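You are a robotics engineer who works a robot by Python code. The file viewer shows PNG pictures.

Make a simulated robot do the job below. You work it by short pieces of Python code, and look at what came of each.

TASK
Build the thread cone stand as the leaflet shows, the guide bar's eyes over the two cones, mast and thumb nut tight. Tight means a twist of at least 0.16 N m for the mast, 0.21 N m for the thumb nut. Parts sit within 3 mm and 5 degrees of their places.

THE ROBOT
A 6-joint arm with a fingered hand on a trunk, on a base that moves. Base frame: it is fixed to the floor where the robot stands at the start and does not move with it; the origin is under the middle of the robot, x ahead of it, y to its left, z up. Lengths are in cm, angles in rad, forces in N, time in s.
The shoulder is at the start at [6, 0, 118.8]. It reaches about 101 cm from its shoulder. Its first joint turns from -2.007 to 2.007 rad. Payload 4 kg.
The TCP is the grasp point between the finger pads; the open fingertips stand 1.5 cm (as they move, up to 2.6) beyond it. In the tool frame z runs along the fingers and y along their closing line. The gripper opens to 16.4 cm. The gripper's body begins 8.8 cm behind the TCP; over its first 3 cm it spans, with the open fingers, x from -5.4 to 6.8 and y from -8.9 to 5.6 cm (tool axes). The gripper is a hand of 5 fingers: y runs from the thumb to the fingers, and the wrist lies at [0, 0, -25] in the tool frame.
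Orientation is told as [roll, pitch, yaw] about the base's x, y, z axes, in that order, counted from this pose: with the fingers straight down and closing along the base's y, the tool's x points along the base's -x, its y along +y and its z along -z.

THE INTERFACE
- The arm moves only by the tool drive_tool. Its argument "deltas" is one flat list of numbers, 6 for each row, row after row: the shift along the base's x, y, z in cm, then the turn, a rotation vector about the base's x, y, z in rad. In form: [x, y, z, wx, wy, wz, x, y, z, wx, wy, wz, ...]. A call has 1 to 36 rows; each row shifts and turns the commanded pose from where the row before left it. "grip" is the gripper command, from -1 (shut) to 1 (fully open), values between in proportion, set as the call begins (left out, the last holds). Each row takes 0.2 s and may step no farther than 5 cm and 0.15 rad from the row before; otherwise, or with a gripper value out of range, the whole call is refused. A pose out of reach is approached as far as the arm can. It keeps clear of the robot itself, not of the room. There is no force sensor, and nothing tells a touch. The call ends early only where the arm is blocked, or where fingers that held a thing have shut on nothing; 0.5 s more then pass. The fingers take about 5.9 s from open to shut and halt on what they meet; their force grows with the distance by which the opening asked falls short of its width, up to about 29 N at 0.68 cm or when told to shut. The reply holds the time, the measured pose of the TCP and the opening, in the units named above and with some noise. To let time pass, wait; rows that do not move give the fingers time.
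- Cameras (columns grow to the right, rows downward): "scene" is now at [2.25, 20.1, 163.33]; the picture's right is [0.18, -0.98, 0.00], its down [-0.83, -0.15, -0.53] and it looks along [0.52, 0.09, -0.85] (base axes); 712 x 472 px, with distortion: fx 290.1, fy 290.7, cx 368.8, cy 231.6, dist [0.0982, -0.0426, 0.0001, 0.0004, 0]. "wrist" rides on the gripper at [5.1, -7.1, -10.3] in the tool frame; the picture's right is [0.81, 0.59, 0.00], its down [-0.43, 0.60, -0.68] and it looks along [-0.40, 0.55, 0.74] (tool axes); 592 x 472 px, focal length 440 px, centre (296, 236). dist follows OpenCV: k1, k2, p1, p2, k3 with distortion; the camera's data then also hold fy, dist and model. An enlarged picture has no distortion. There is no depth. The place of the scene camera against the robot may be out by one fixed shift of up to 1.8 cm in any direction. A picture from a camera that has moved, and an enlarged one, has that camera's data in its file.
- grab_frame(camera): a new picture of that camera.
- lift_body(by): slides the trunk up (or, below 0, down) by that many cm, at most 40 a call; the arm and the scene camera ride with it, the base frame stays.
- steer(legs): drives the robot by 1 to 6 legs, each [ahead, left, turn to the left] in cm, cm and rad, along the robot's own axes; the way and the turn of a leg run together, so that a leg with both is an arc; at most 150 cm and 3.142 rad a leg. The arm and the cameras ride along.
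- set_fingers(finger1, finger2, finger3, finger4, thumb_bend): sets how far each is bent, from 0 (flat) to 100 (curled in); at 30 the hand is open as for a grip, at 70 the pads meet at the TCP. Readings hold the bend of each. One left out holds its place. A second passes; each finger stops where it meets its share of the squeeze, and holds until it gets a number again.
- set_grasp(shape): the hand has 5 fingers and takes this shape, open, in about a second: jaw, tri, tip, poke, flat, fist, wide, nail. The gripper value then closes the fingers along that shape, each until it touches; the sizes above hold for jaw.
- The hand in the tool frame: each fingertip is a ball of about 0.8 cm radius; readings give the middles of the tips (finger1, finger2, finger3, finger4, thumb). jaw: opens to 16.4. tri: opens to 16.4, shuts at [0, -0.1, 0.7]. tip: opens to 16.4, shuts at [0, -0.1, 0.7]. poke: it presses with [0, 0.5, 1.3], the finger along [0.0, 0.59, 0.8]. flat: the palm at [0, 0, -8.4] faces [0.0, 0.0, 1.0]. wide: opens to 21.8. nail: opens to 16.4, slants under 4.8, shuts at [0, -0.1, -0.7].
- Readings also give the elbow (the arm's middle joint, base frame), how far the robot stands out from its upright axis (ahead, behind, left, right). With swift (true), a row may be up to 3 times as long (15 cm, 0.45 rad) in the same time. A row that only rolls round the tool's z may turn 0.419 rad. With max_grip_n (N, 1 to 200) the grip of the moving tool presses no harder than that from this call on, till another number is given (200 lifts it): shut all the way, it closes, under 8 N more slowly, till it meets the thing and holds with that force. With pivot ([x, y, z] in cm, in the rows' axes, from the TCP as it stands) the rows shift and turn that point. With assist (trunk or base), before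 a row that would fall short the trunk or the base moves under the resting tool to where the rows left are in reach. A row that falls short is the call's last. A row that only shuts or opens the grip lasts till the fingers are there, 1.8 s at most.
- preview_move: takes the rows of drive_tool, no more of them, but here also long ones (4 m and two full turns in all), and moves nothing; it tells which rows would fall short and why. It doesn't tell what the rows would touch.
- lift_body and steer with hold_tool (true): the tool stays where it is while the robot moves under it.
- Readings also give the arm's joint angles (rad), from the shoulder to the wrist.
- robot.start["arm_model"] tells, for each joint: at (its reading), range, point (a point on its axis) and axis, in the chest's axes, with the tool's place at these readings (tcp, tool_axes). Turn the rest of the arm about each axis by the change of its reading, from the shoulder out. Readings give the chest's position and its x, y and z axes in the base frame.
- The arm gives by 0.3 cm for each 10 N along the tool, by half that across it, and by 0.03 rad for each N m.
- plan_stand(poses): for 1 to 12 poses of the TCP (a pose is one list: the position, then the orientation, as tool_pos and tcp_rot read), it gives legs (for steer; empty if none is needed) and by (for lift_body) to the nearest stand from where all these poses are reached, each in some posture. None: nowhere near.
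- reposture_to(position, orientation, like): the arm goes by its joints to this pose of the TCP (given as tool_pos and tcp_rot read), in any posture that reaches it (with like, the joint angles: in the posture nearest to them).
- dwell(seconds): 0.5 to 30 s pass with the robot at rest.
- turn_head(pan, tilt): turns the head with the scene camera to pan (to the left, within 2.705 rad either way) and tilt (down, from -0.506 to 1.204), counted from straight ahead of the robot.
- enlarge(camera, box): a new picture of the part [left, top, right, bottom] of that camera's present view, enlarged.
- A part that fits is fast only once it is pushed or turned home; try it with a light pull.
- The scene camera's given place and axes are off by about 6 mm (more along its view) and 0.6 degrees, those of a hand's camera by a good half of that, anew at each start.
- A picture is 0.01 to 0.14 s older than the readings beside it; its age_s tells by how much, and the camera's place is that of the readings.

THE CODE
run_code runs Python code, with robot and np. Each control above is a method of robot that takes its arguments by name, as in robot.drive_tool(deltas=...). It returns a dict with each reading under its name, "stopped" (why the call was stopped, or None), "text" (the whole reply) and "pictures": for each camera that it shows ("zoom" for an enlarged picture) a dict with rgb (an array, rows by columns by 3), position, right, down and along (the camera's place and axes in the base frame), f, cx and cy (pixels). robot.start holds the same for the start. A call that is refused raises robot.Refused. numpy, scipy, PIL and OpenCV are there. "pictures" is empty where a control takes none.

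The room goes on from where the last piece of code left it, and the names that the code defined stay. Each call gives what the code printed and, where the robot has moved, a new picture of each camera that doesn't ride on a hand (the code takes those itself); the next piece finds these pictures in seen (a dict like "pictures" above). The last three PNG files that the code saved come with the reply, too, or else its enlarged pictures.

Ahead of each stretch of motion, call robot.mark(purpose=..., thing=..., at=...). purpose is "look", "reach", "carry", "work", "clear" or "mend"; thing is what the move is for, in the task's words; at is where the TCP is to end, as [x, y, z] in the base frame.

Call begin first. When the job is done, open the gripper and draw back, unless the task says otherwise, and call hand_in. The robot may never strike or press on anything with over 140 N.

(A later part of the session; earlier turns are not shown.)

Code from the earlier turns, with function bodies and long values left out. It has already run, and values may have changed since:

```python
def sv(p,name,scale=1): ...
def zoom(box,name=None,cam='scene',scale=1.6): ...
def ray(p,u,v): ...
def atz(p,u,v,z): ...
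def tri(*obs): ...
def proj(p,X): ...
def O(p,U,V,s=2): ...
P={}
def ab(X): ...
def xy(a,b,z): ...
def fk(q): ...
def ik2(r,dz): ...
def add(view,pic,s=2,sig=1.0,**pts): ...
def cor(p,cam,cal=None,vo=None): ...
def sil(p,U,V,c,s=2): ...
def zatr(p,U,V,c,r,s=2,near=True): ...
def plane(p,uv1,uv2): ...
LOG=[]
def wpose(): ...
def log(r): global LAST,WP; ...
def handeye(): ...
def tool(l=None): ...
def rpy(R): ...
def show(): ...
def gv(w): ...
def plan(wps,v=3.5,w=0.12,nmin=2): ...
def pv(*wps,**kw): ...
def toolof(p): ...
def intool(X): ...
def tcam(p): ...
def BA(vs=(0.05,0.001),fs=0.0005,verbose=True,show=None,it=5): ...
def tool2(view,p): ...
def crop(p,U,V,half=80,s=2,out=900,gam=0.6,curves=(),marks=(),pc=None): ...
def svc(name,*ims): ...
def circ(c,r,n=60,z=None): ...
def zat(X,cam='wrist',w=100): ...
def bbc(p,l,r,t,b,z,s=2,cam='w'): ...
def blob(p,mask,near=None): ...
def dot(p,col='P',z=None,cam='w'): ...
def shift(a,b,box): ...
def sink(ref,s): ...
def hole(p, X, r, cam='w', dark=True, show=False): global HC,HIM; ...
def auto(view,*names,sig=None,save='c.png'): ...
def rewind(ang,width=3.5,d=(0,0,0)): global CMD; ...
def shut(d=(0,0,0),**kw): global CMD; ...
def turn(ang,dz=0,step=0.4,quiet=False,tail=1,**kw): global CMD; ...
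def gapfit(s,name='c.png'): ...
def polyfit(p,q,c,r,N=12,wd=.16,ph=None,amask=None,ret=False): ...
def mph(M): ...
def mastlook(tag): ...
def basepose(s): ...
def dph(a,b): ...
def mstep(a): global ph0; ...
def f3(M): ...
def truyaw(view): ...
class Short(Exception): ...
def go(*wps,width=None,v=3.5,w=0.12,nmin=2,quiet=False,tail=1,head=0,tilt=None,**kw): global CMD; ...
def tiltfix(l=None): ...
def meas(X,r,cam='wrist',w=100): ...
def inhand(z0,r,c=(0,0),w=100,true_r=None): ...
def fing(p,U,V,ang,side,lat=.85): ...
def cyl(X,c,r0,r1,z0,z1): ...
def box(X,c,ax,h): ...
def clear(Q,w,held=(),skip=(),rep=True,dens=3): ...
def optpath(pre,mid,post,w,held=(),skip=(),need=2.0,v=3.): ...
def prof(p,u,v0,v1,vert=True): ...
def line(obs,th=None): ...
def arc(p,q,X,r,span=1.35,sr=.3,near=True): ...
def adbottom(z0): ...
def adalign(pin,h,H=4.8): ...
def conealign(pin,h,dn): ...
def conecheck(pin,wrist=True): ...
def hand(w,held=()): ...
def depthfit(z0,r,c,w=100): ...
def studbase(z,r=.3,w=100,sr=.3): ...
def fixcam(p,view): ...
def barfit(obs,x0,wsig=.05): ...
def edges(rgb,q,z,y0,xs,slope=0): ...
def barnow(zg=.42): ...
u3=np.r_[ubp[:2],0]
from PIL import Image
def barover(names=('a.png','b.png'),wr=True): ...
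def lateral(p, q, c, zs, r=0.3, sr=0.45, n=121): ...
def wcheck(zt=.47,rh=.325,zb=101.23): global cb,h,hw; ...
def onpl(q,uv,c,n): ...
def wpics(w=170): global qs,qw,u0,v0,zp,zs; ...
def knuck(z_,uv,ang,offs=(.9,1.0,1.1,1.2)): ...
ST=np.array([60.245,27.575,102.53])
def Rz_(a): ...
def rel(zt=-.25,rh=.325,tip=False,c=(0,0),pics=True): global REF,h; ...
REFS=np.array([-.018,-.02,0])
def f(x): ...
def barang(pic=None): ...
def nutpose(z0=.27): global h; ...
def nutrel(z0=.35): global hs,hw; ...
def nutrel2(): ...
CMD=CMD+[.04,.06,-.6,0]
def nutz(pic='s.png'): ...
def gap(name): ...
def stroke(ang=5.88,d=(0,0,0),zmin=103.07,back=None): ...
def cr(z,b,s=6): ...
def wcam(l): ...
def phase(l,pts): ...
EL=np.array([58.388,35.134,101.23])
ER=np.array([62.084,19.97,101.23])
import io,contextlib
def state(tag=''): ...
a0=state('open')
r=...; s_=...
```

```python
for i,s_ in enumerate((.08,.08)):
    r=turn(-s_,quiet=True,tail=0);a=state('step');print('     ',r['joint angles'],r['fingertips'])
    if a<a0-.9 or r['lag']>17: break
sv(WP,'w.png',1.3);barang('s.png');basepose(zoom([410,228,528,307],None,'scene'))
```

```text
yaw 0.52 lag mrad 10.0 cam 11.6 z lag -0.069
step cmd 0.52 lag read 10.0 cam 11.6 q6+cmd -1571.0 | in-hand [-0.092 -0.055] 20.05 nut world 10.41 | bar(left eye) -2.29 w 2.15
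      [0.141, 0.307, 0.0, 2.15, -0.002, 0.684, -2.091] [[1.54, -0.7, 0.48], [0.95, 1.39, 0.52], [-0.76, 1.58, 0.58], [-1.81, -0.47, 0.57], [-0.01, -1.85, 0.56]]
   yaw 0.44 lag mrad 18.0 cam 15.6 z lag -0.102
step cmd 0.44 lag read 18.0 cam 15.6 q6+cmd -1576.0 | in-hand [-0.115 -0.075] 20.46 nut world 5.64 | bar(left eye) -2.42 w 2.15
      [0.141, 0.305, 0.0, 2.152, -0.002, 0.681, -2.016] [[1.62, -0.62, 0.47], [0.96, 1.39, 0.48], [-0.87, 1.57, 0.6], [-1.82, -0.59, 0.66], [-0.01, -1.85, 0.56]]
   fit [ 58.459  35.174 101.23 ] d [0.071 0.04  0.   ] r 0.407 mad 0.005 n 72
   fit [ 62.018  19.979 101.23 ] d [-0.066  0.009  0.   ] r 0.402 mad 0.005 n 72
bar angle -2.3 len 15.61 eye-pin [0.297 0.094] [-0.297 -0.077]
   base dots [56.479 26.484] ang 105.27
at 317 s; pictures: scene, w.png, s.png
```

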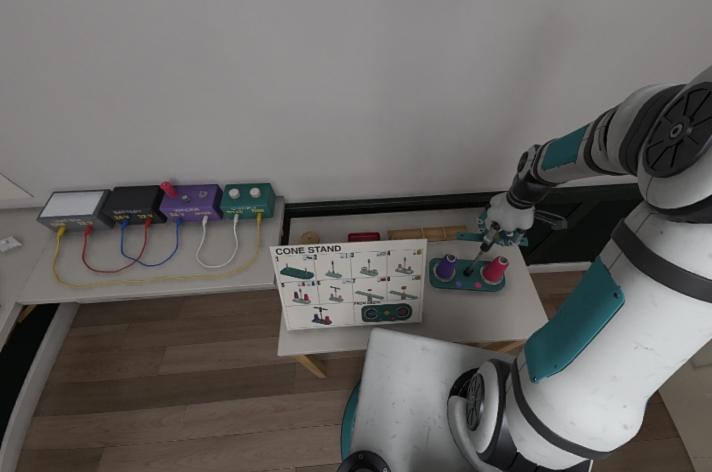

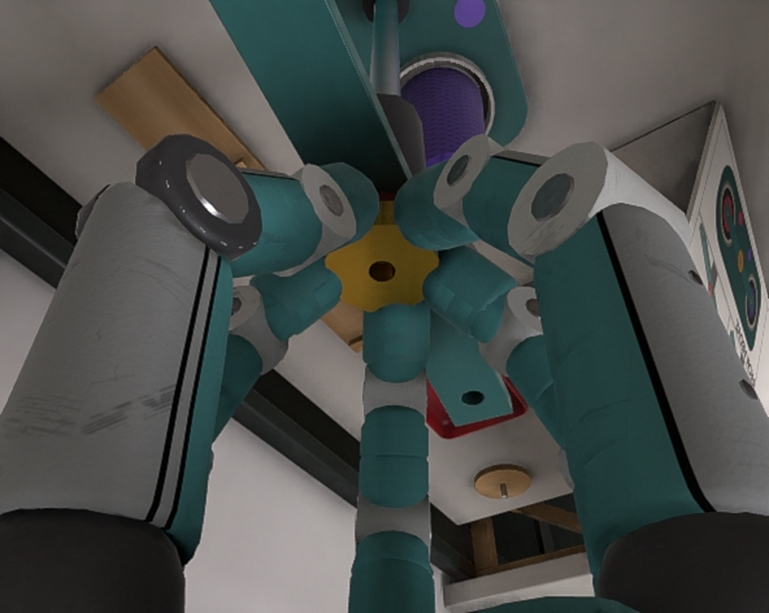

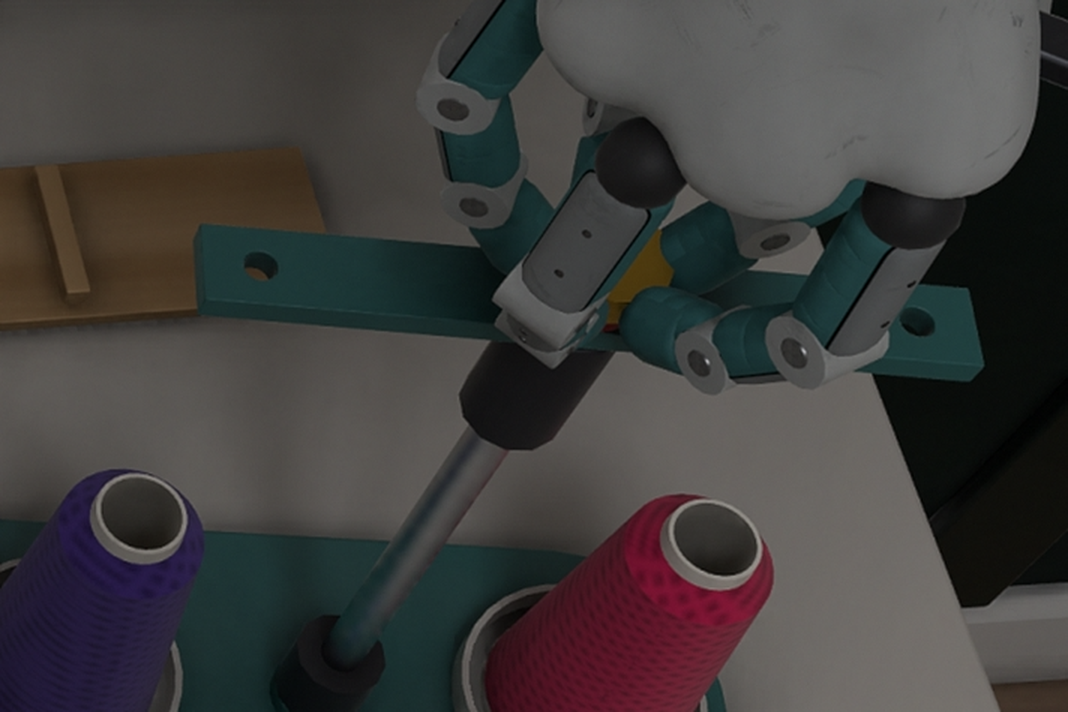

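```python
robot.mark(purpose='clear',thing='thumb nut',at=[58,14,110])
r=robot.drive_tool(deltas=[0]*6,grip=gv(4.4));log(r);show();state('open');print(r['fingertips'])
basepose(zoom([410,228,528,307],None,'scene'));barang('s.png');sv(WP,'w.png',1.3)
z=zoom([240,60,360,156],None,'wrist');Image.fromarray(np.clip(z['rgb'].astype(float)*2.2,0,255).astype(np.uint8)).resize((1184,944),Image.BICUBIC).save('b.png')
```

```text
t 318.6 tool [ 60.061  27.476 103.503] rpy [-0.0015, -0.0007, 0.4409] | read [59.98, 27.6, 103.47] [-0.002, 0.0, 0.438] w 4.57 stop None
   cmd [ 60.24   27.685 103.376   0.44 ] q [0.141, 0.307, 0.0, 2.149, -0.002, 0.684, -2.0] trunk [-77.6, 21.4]
open cmd 0.44 lag read -2.0 cam 0.9 q6+cmd -1560.0 | in-hand [ 0.05  -0.164] 17.81 nut world 7.46 | bar(left eye) -1.9 w 4.57
[[2.86, -0.96, 0.52], [1.81, 2.38, 0.6], [-1.81, 2.46, 0.62], [-2.82, -0.88, 0.59], [-0.09, -3.01, 0.65]]
   base dots [56.466 26.493] ang 105.4
   fit [ 58.391  35.152 101.23 ] d [0.003 0.018 0.   ] r 0.404 mad 0.0052 n 72
   fit [ 62.038  19.959 101.23 ] d [-0.046 -0.011  0.   ] r 0.388 mad 0.0055 n 72
bar angle -1.99 len 15.62 eye-pin [0.23  0.071] [-0.278 -0.098]
at 319 s; pictures: scene, s.png, w.png, b.png
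```

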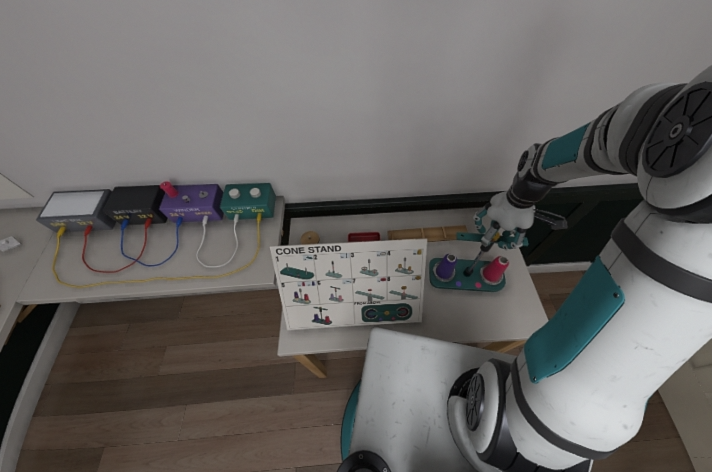

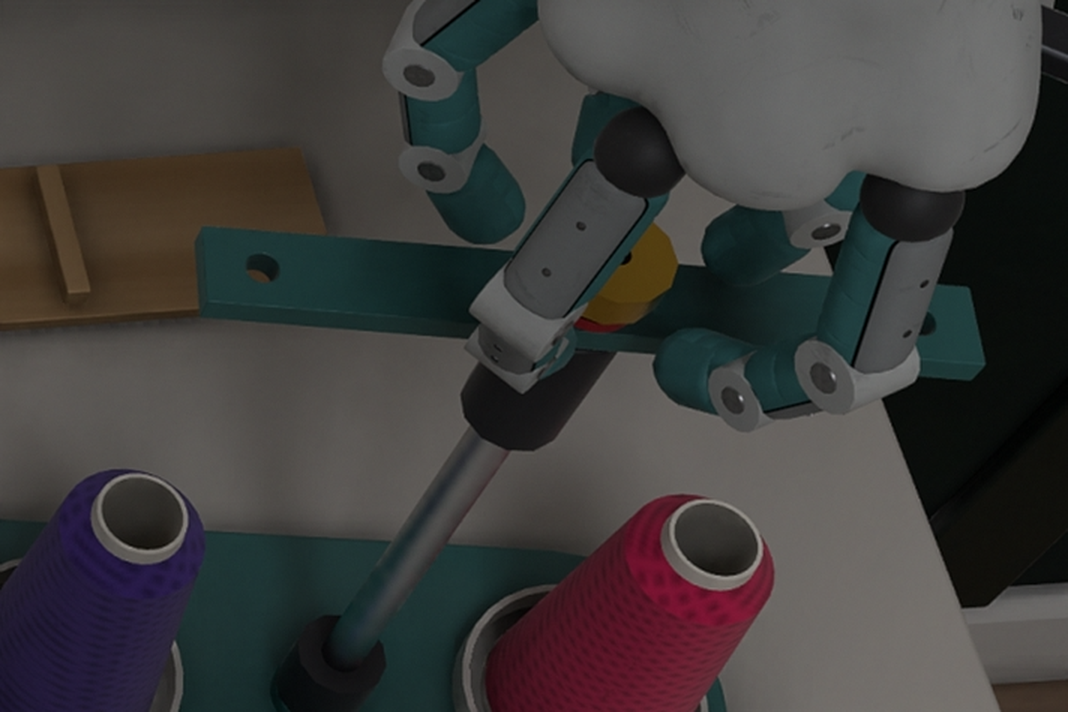

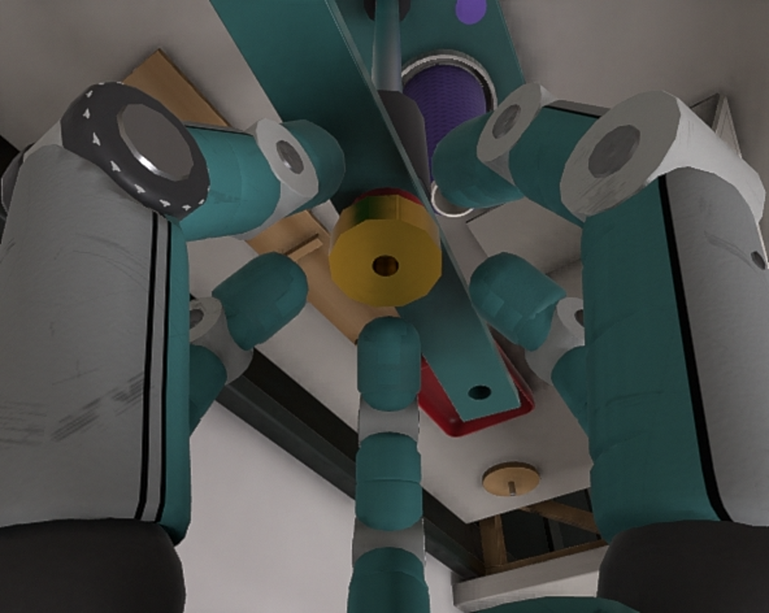

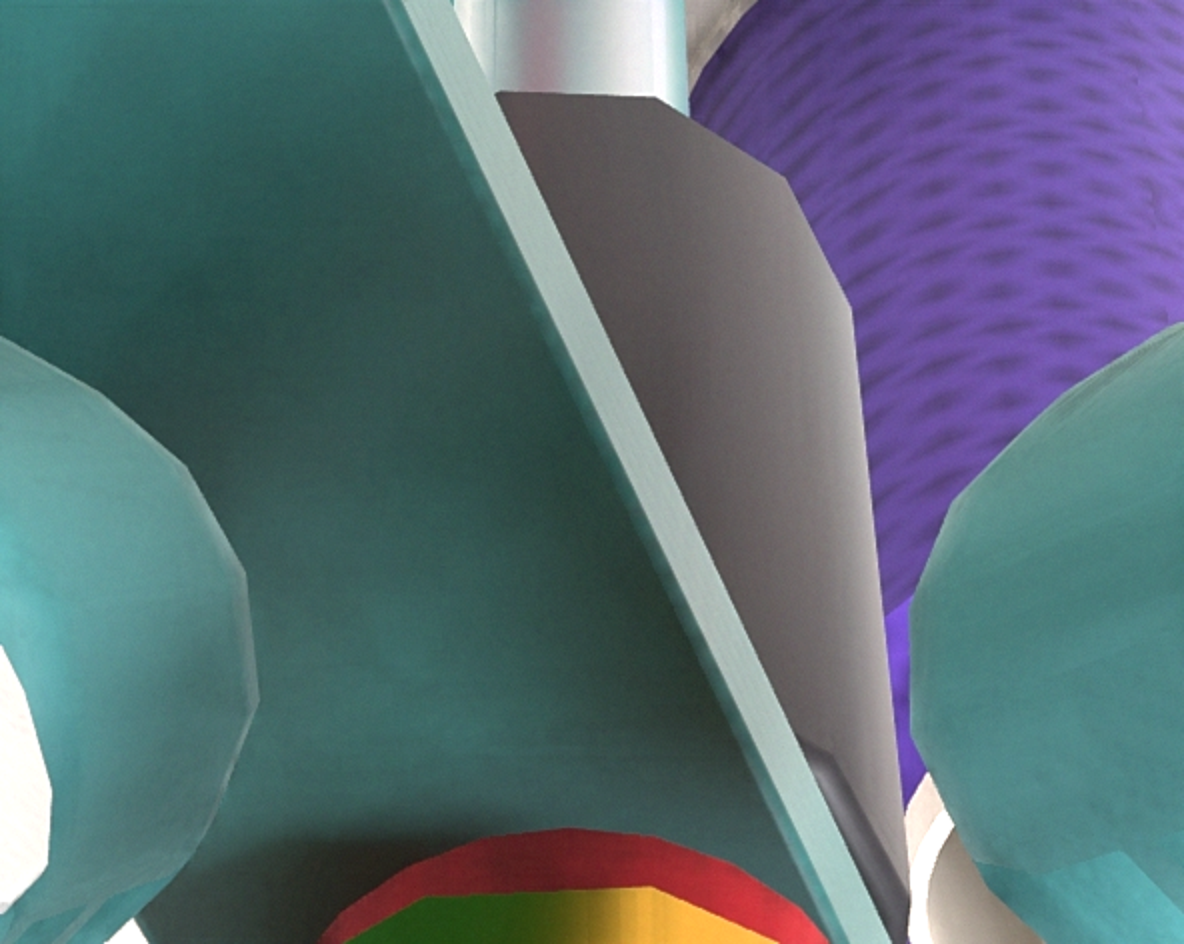

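```python
print('mast phase',phase(LOG[-1],np.array([(497,92),(657,97),(785,178),(852,308)])*120/1184+[240,60]))
robot.mark(purpose='clear',thing='thumb nut',at=[51.5,8.5,108.5])
wps=[[*CMD[:2],107,.44],[57.5,21.5,108.5,.44],[51.5,8.5,108.5,.44]]
rows,Q=plan(wps,3);clear(Q,5);clear(Q[3:],16.4)
r=go(*wps,v=3,width=16.4,tail=3)
print(r['grip_width'])
sv(WP,'w.png',1.5);z=zat(ST-[0,0,.6],w=100);Image.fromarray(np.clip(z['rgb'].astype(float)*1.8,0,255).astype(np.uint8)).resize((1184,944),Image.BICUBIC).save('a.png')
barang();nutz(None);z=zoom([418,218,542,300],'s.png','scene',1.8)
```

```text
mast phase (96.5, array([17.4, 16.8, 17.5]), np.float64(17.21), np.float64(0.638))
clear: {'rod': (1.72, 0.0), 'head': (1.97, 0.0), 'barp': (0.62, 0.0), 'tstud': (2.03, 0.0)} rows 11
clear: {} rows 8
t 322.3 tool [ 51.497   8.388 108.477] rpy [-0.0017, -0.0018, 0.4403] | read [51.4, 8.52, 108.39] [-0.002, -0.002, 0.438] w 16.41 stop None
   cmd [ 51.5    8.5  108.5    0.44] q [0.648, 0.112, 0.0, 2.248, 0.0, 0.778, -2.508] trunk [-77.6, 21.4]
16.41
   fit [ 58.404  35.132 101.23 ] d [ 0.016 -0.002  0.   ] r 0.406 mad 0.0041 n 72
   fit [ 62.046  19.96  101.23 ] d [-0.038 -0.01   0.   ] r 0.4 mad 0.0032 n 72
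bar angle -1.98 len 15.6 eye-pin [0.243 0.051] [-0.269 -0.097]
   nut top z 103.172 lateral [0.001 0.003] eyes [0.023 0.004] [-0.029 -0.008] mads ['0.0049', '0.0045', '0.0023']
at 322 s; pictures: scene, w.png, a.png, s.png
```

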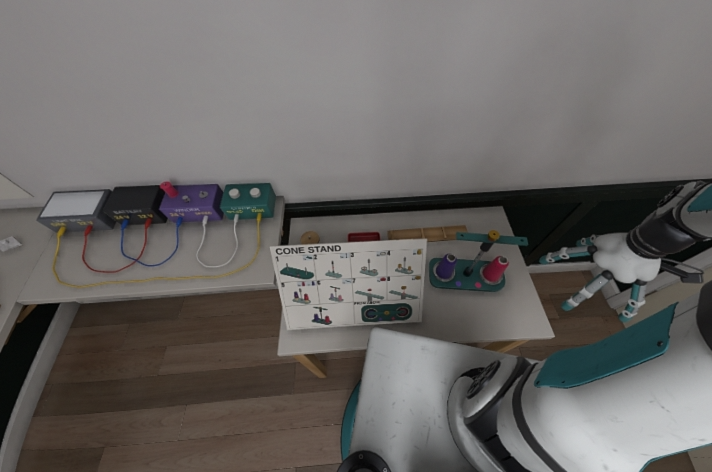

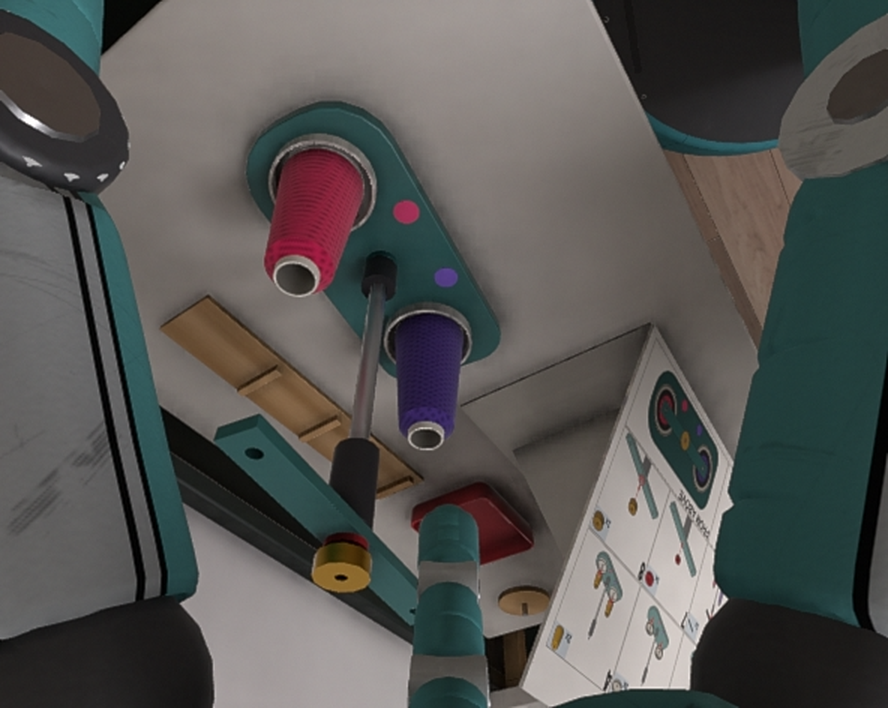

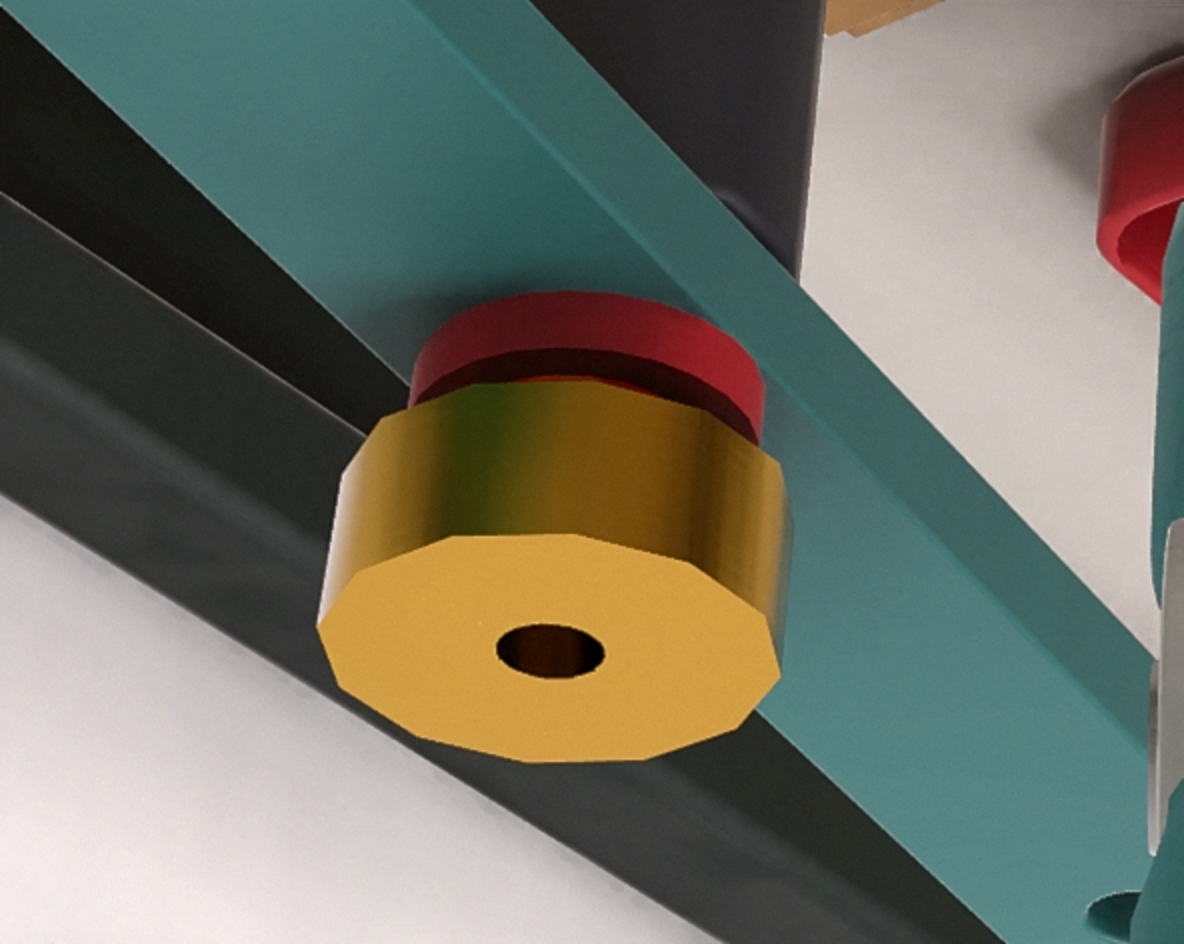

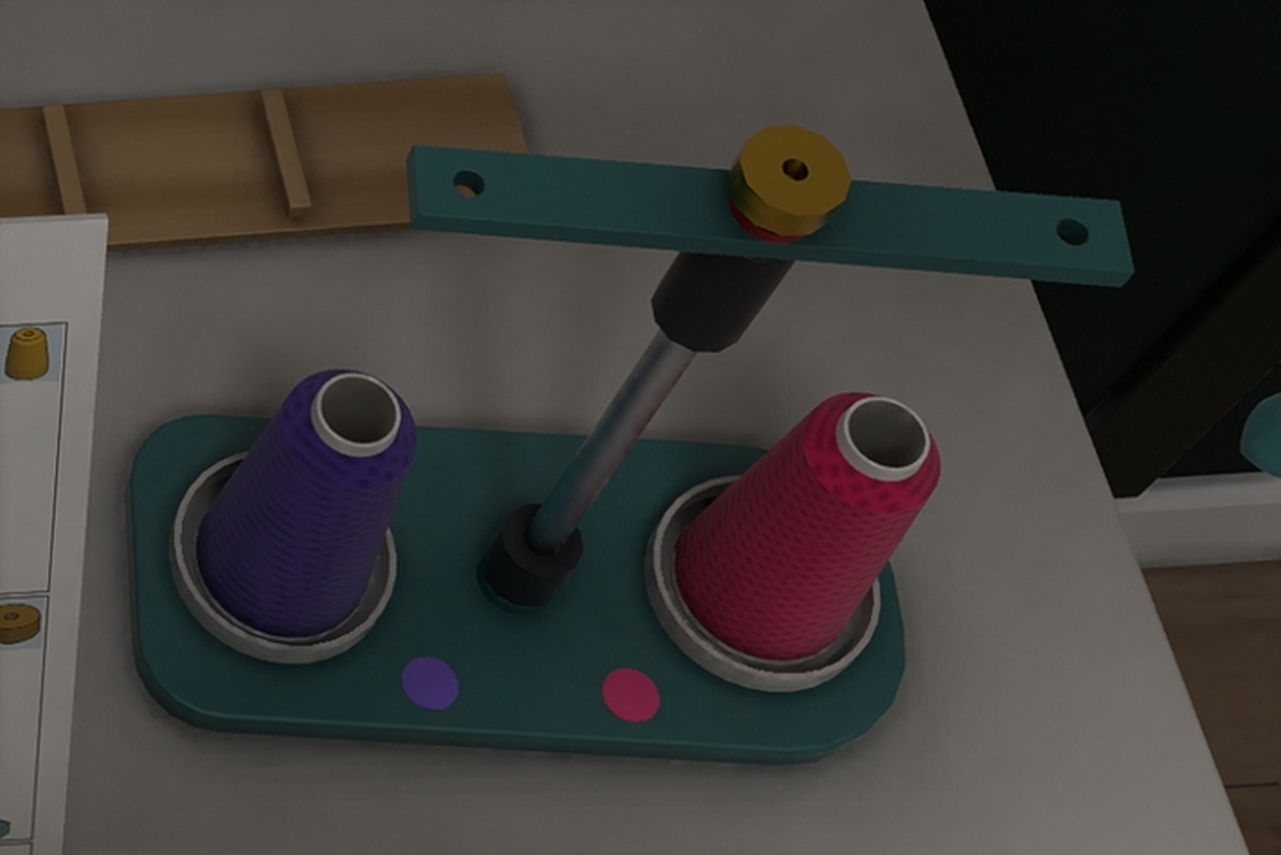

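```python
zs=zoom([418,218,542,300],None,'scene');qs=cor(zs,'s')
for pin,E in(('pinL',EL),('pinR',ER)):
    hole(zs,np.r_[P[pin][:2],88.75],1.1,'s');cc=HC.copy();hole(zs,E.copy(),.403,'s');print(pin,'cone-pin',(cc-P[pin])[:2],'eye-cone',(HC-cc)[:2],np.linalg.norm((HC-cc)[:2]).round(2))
z=zoom([265,225,445,345],'a.png','scene',1.8)
```

```text
fit [58.071 35.045 88.75 ] d [-0.091 -0.035  0.   ] r 1.099 mad 0.0027 n 72
   fit [ 58.409  35.142 101.23 ] d [0.021 0.008 0.   ] r 0.403 mad 0.0041 n 72
pinL cone-pin [-0.091 -0.035] eye-cone [0.338 0.096] 0.35
   fit [62.378 20.08  88.75 ] d [0.063 0.023 0.   ] r 1.1 mad 0.0028 n 72
   fit [ 62.053  19.973 101.23 ] d [-0.031  0.003  0.   ] r 0.398 mad 0.0038 n 72
pinR cone-pin [0.063 0.023] eye-cone [-0.325 -0.107] 0.34
at 322 s; pictures: a.png
```

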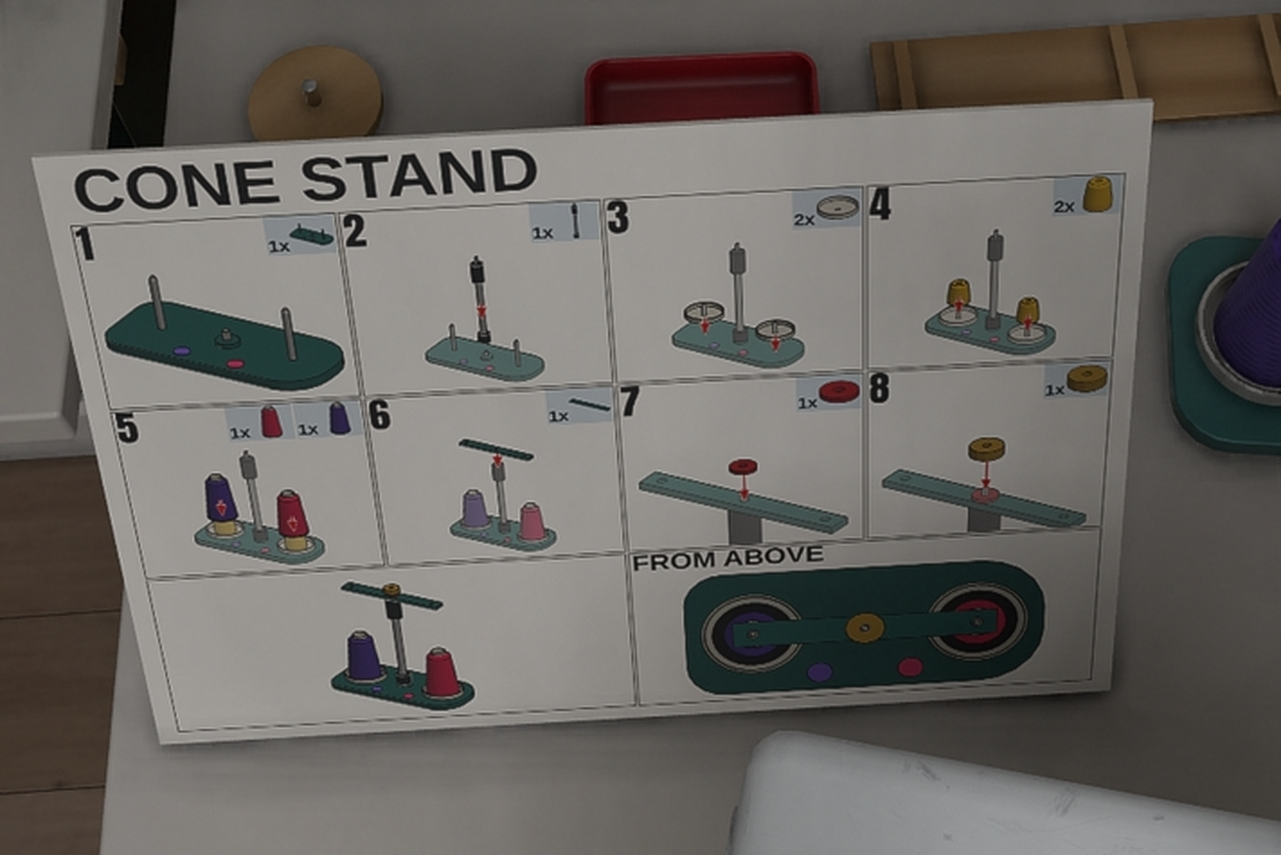

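Request:
hand_in()

```text
Handed in.
```

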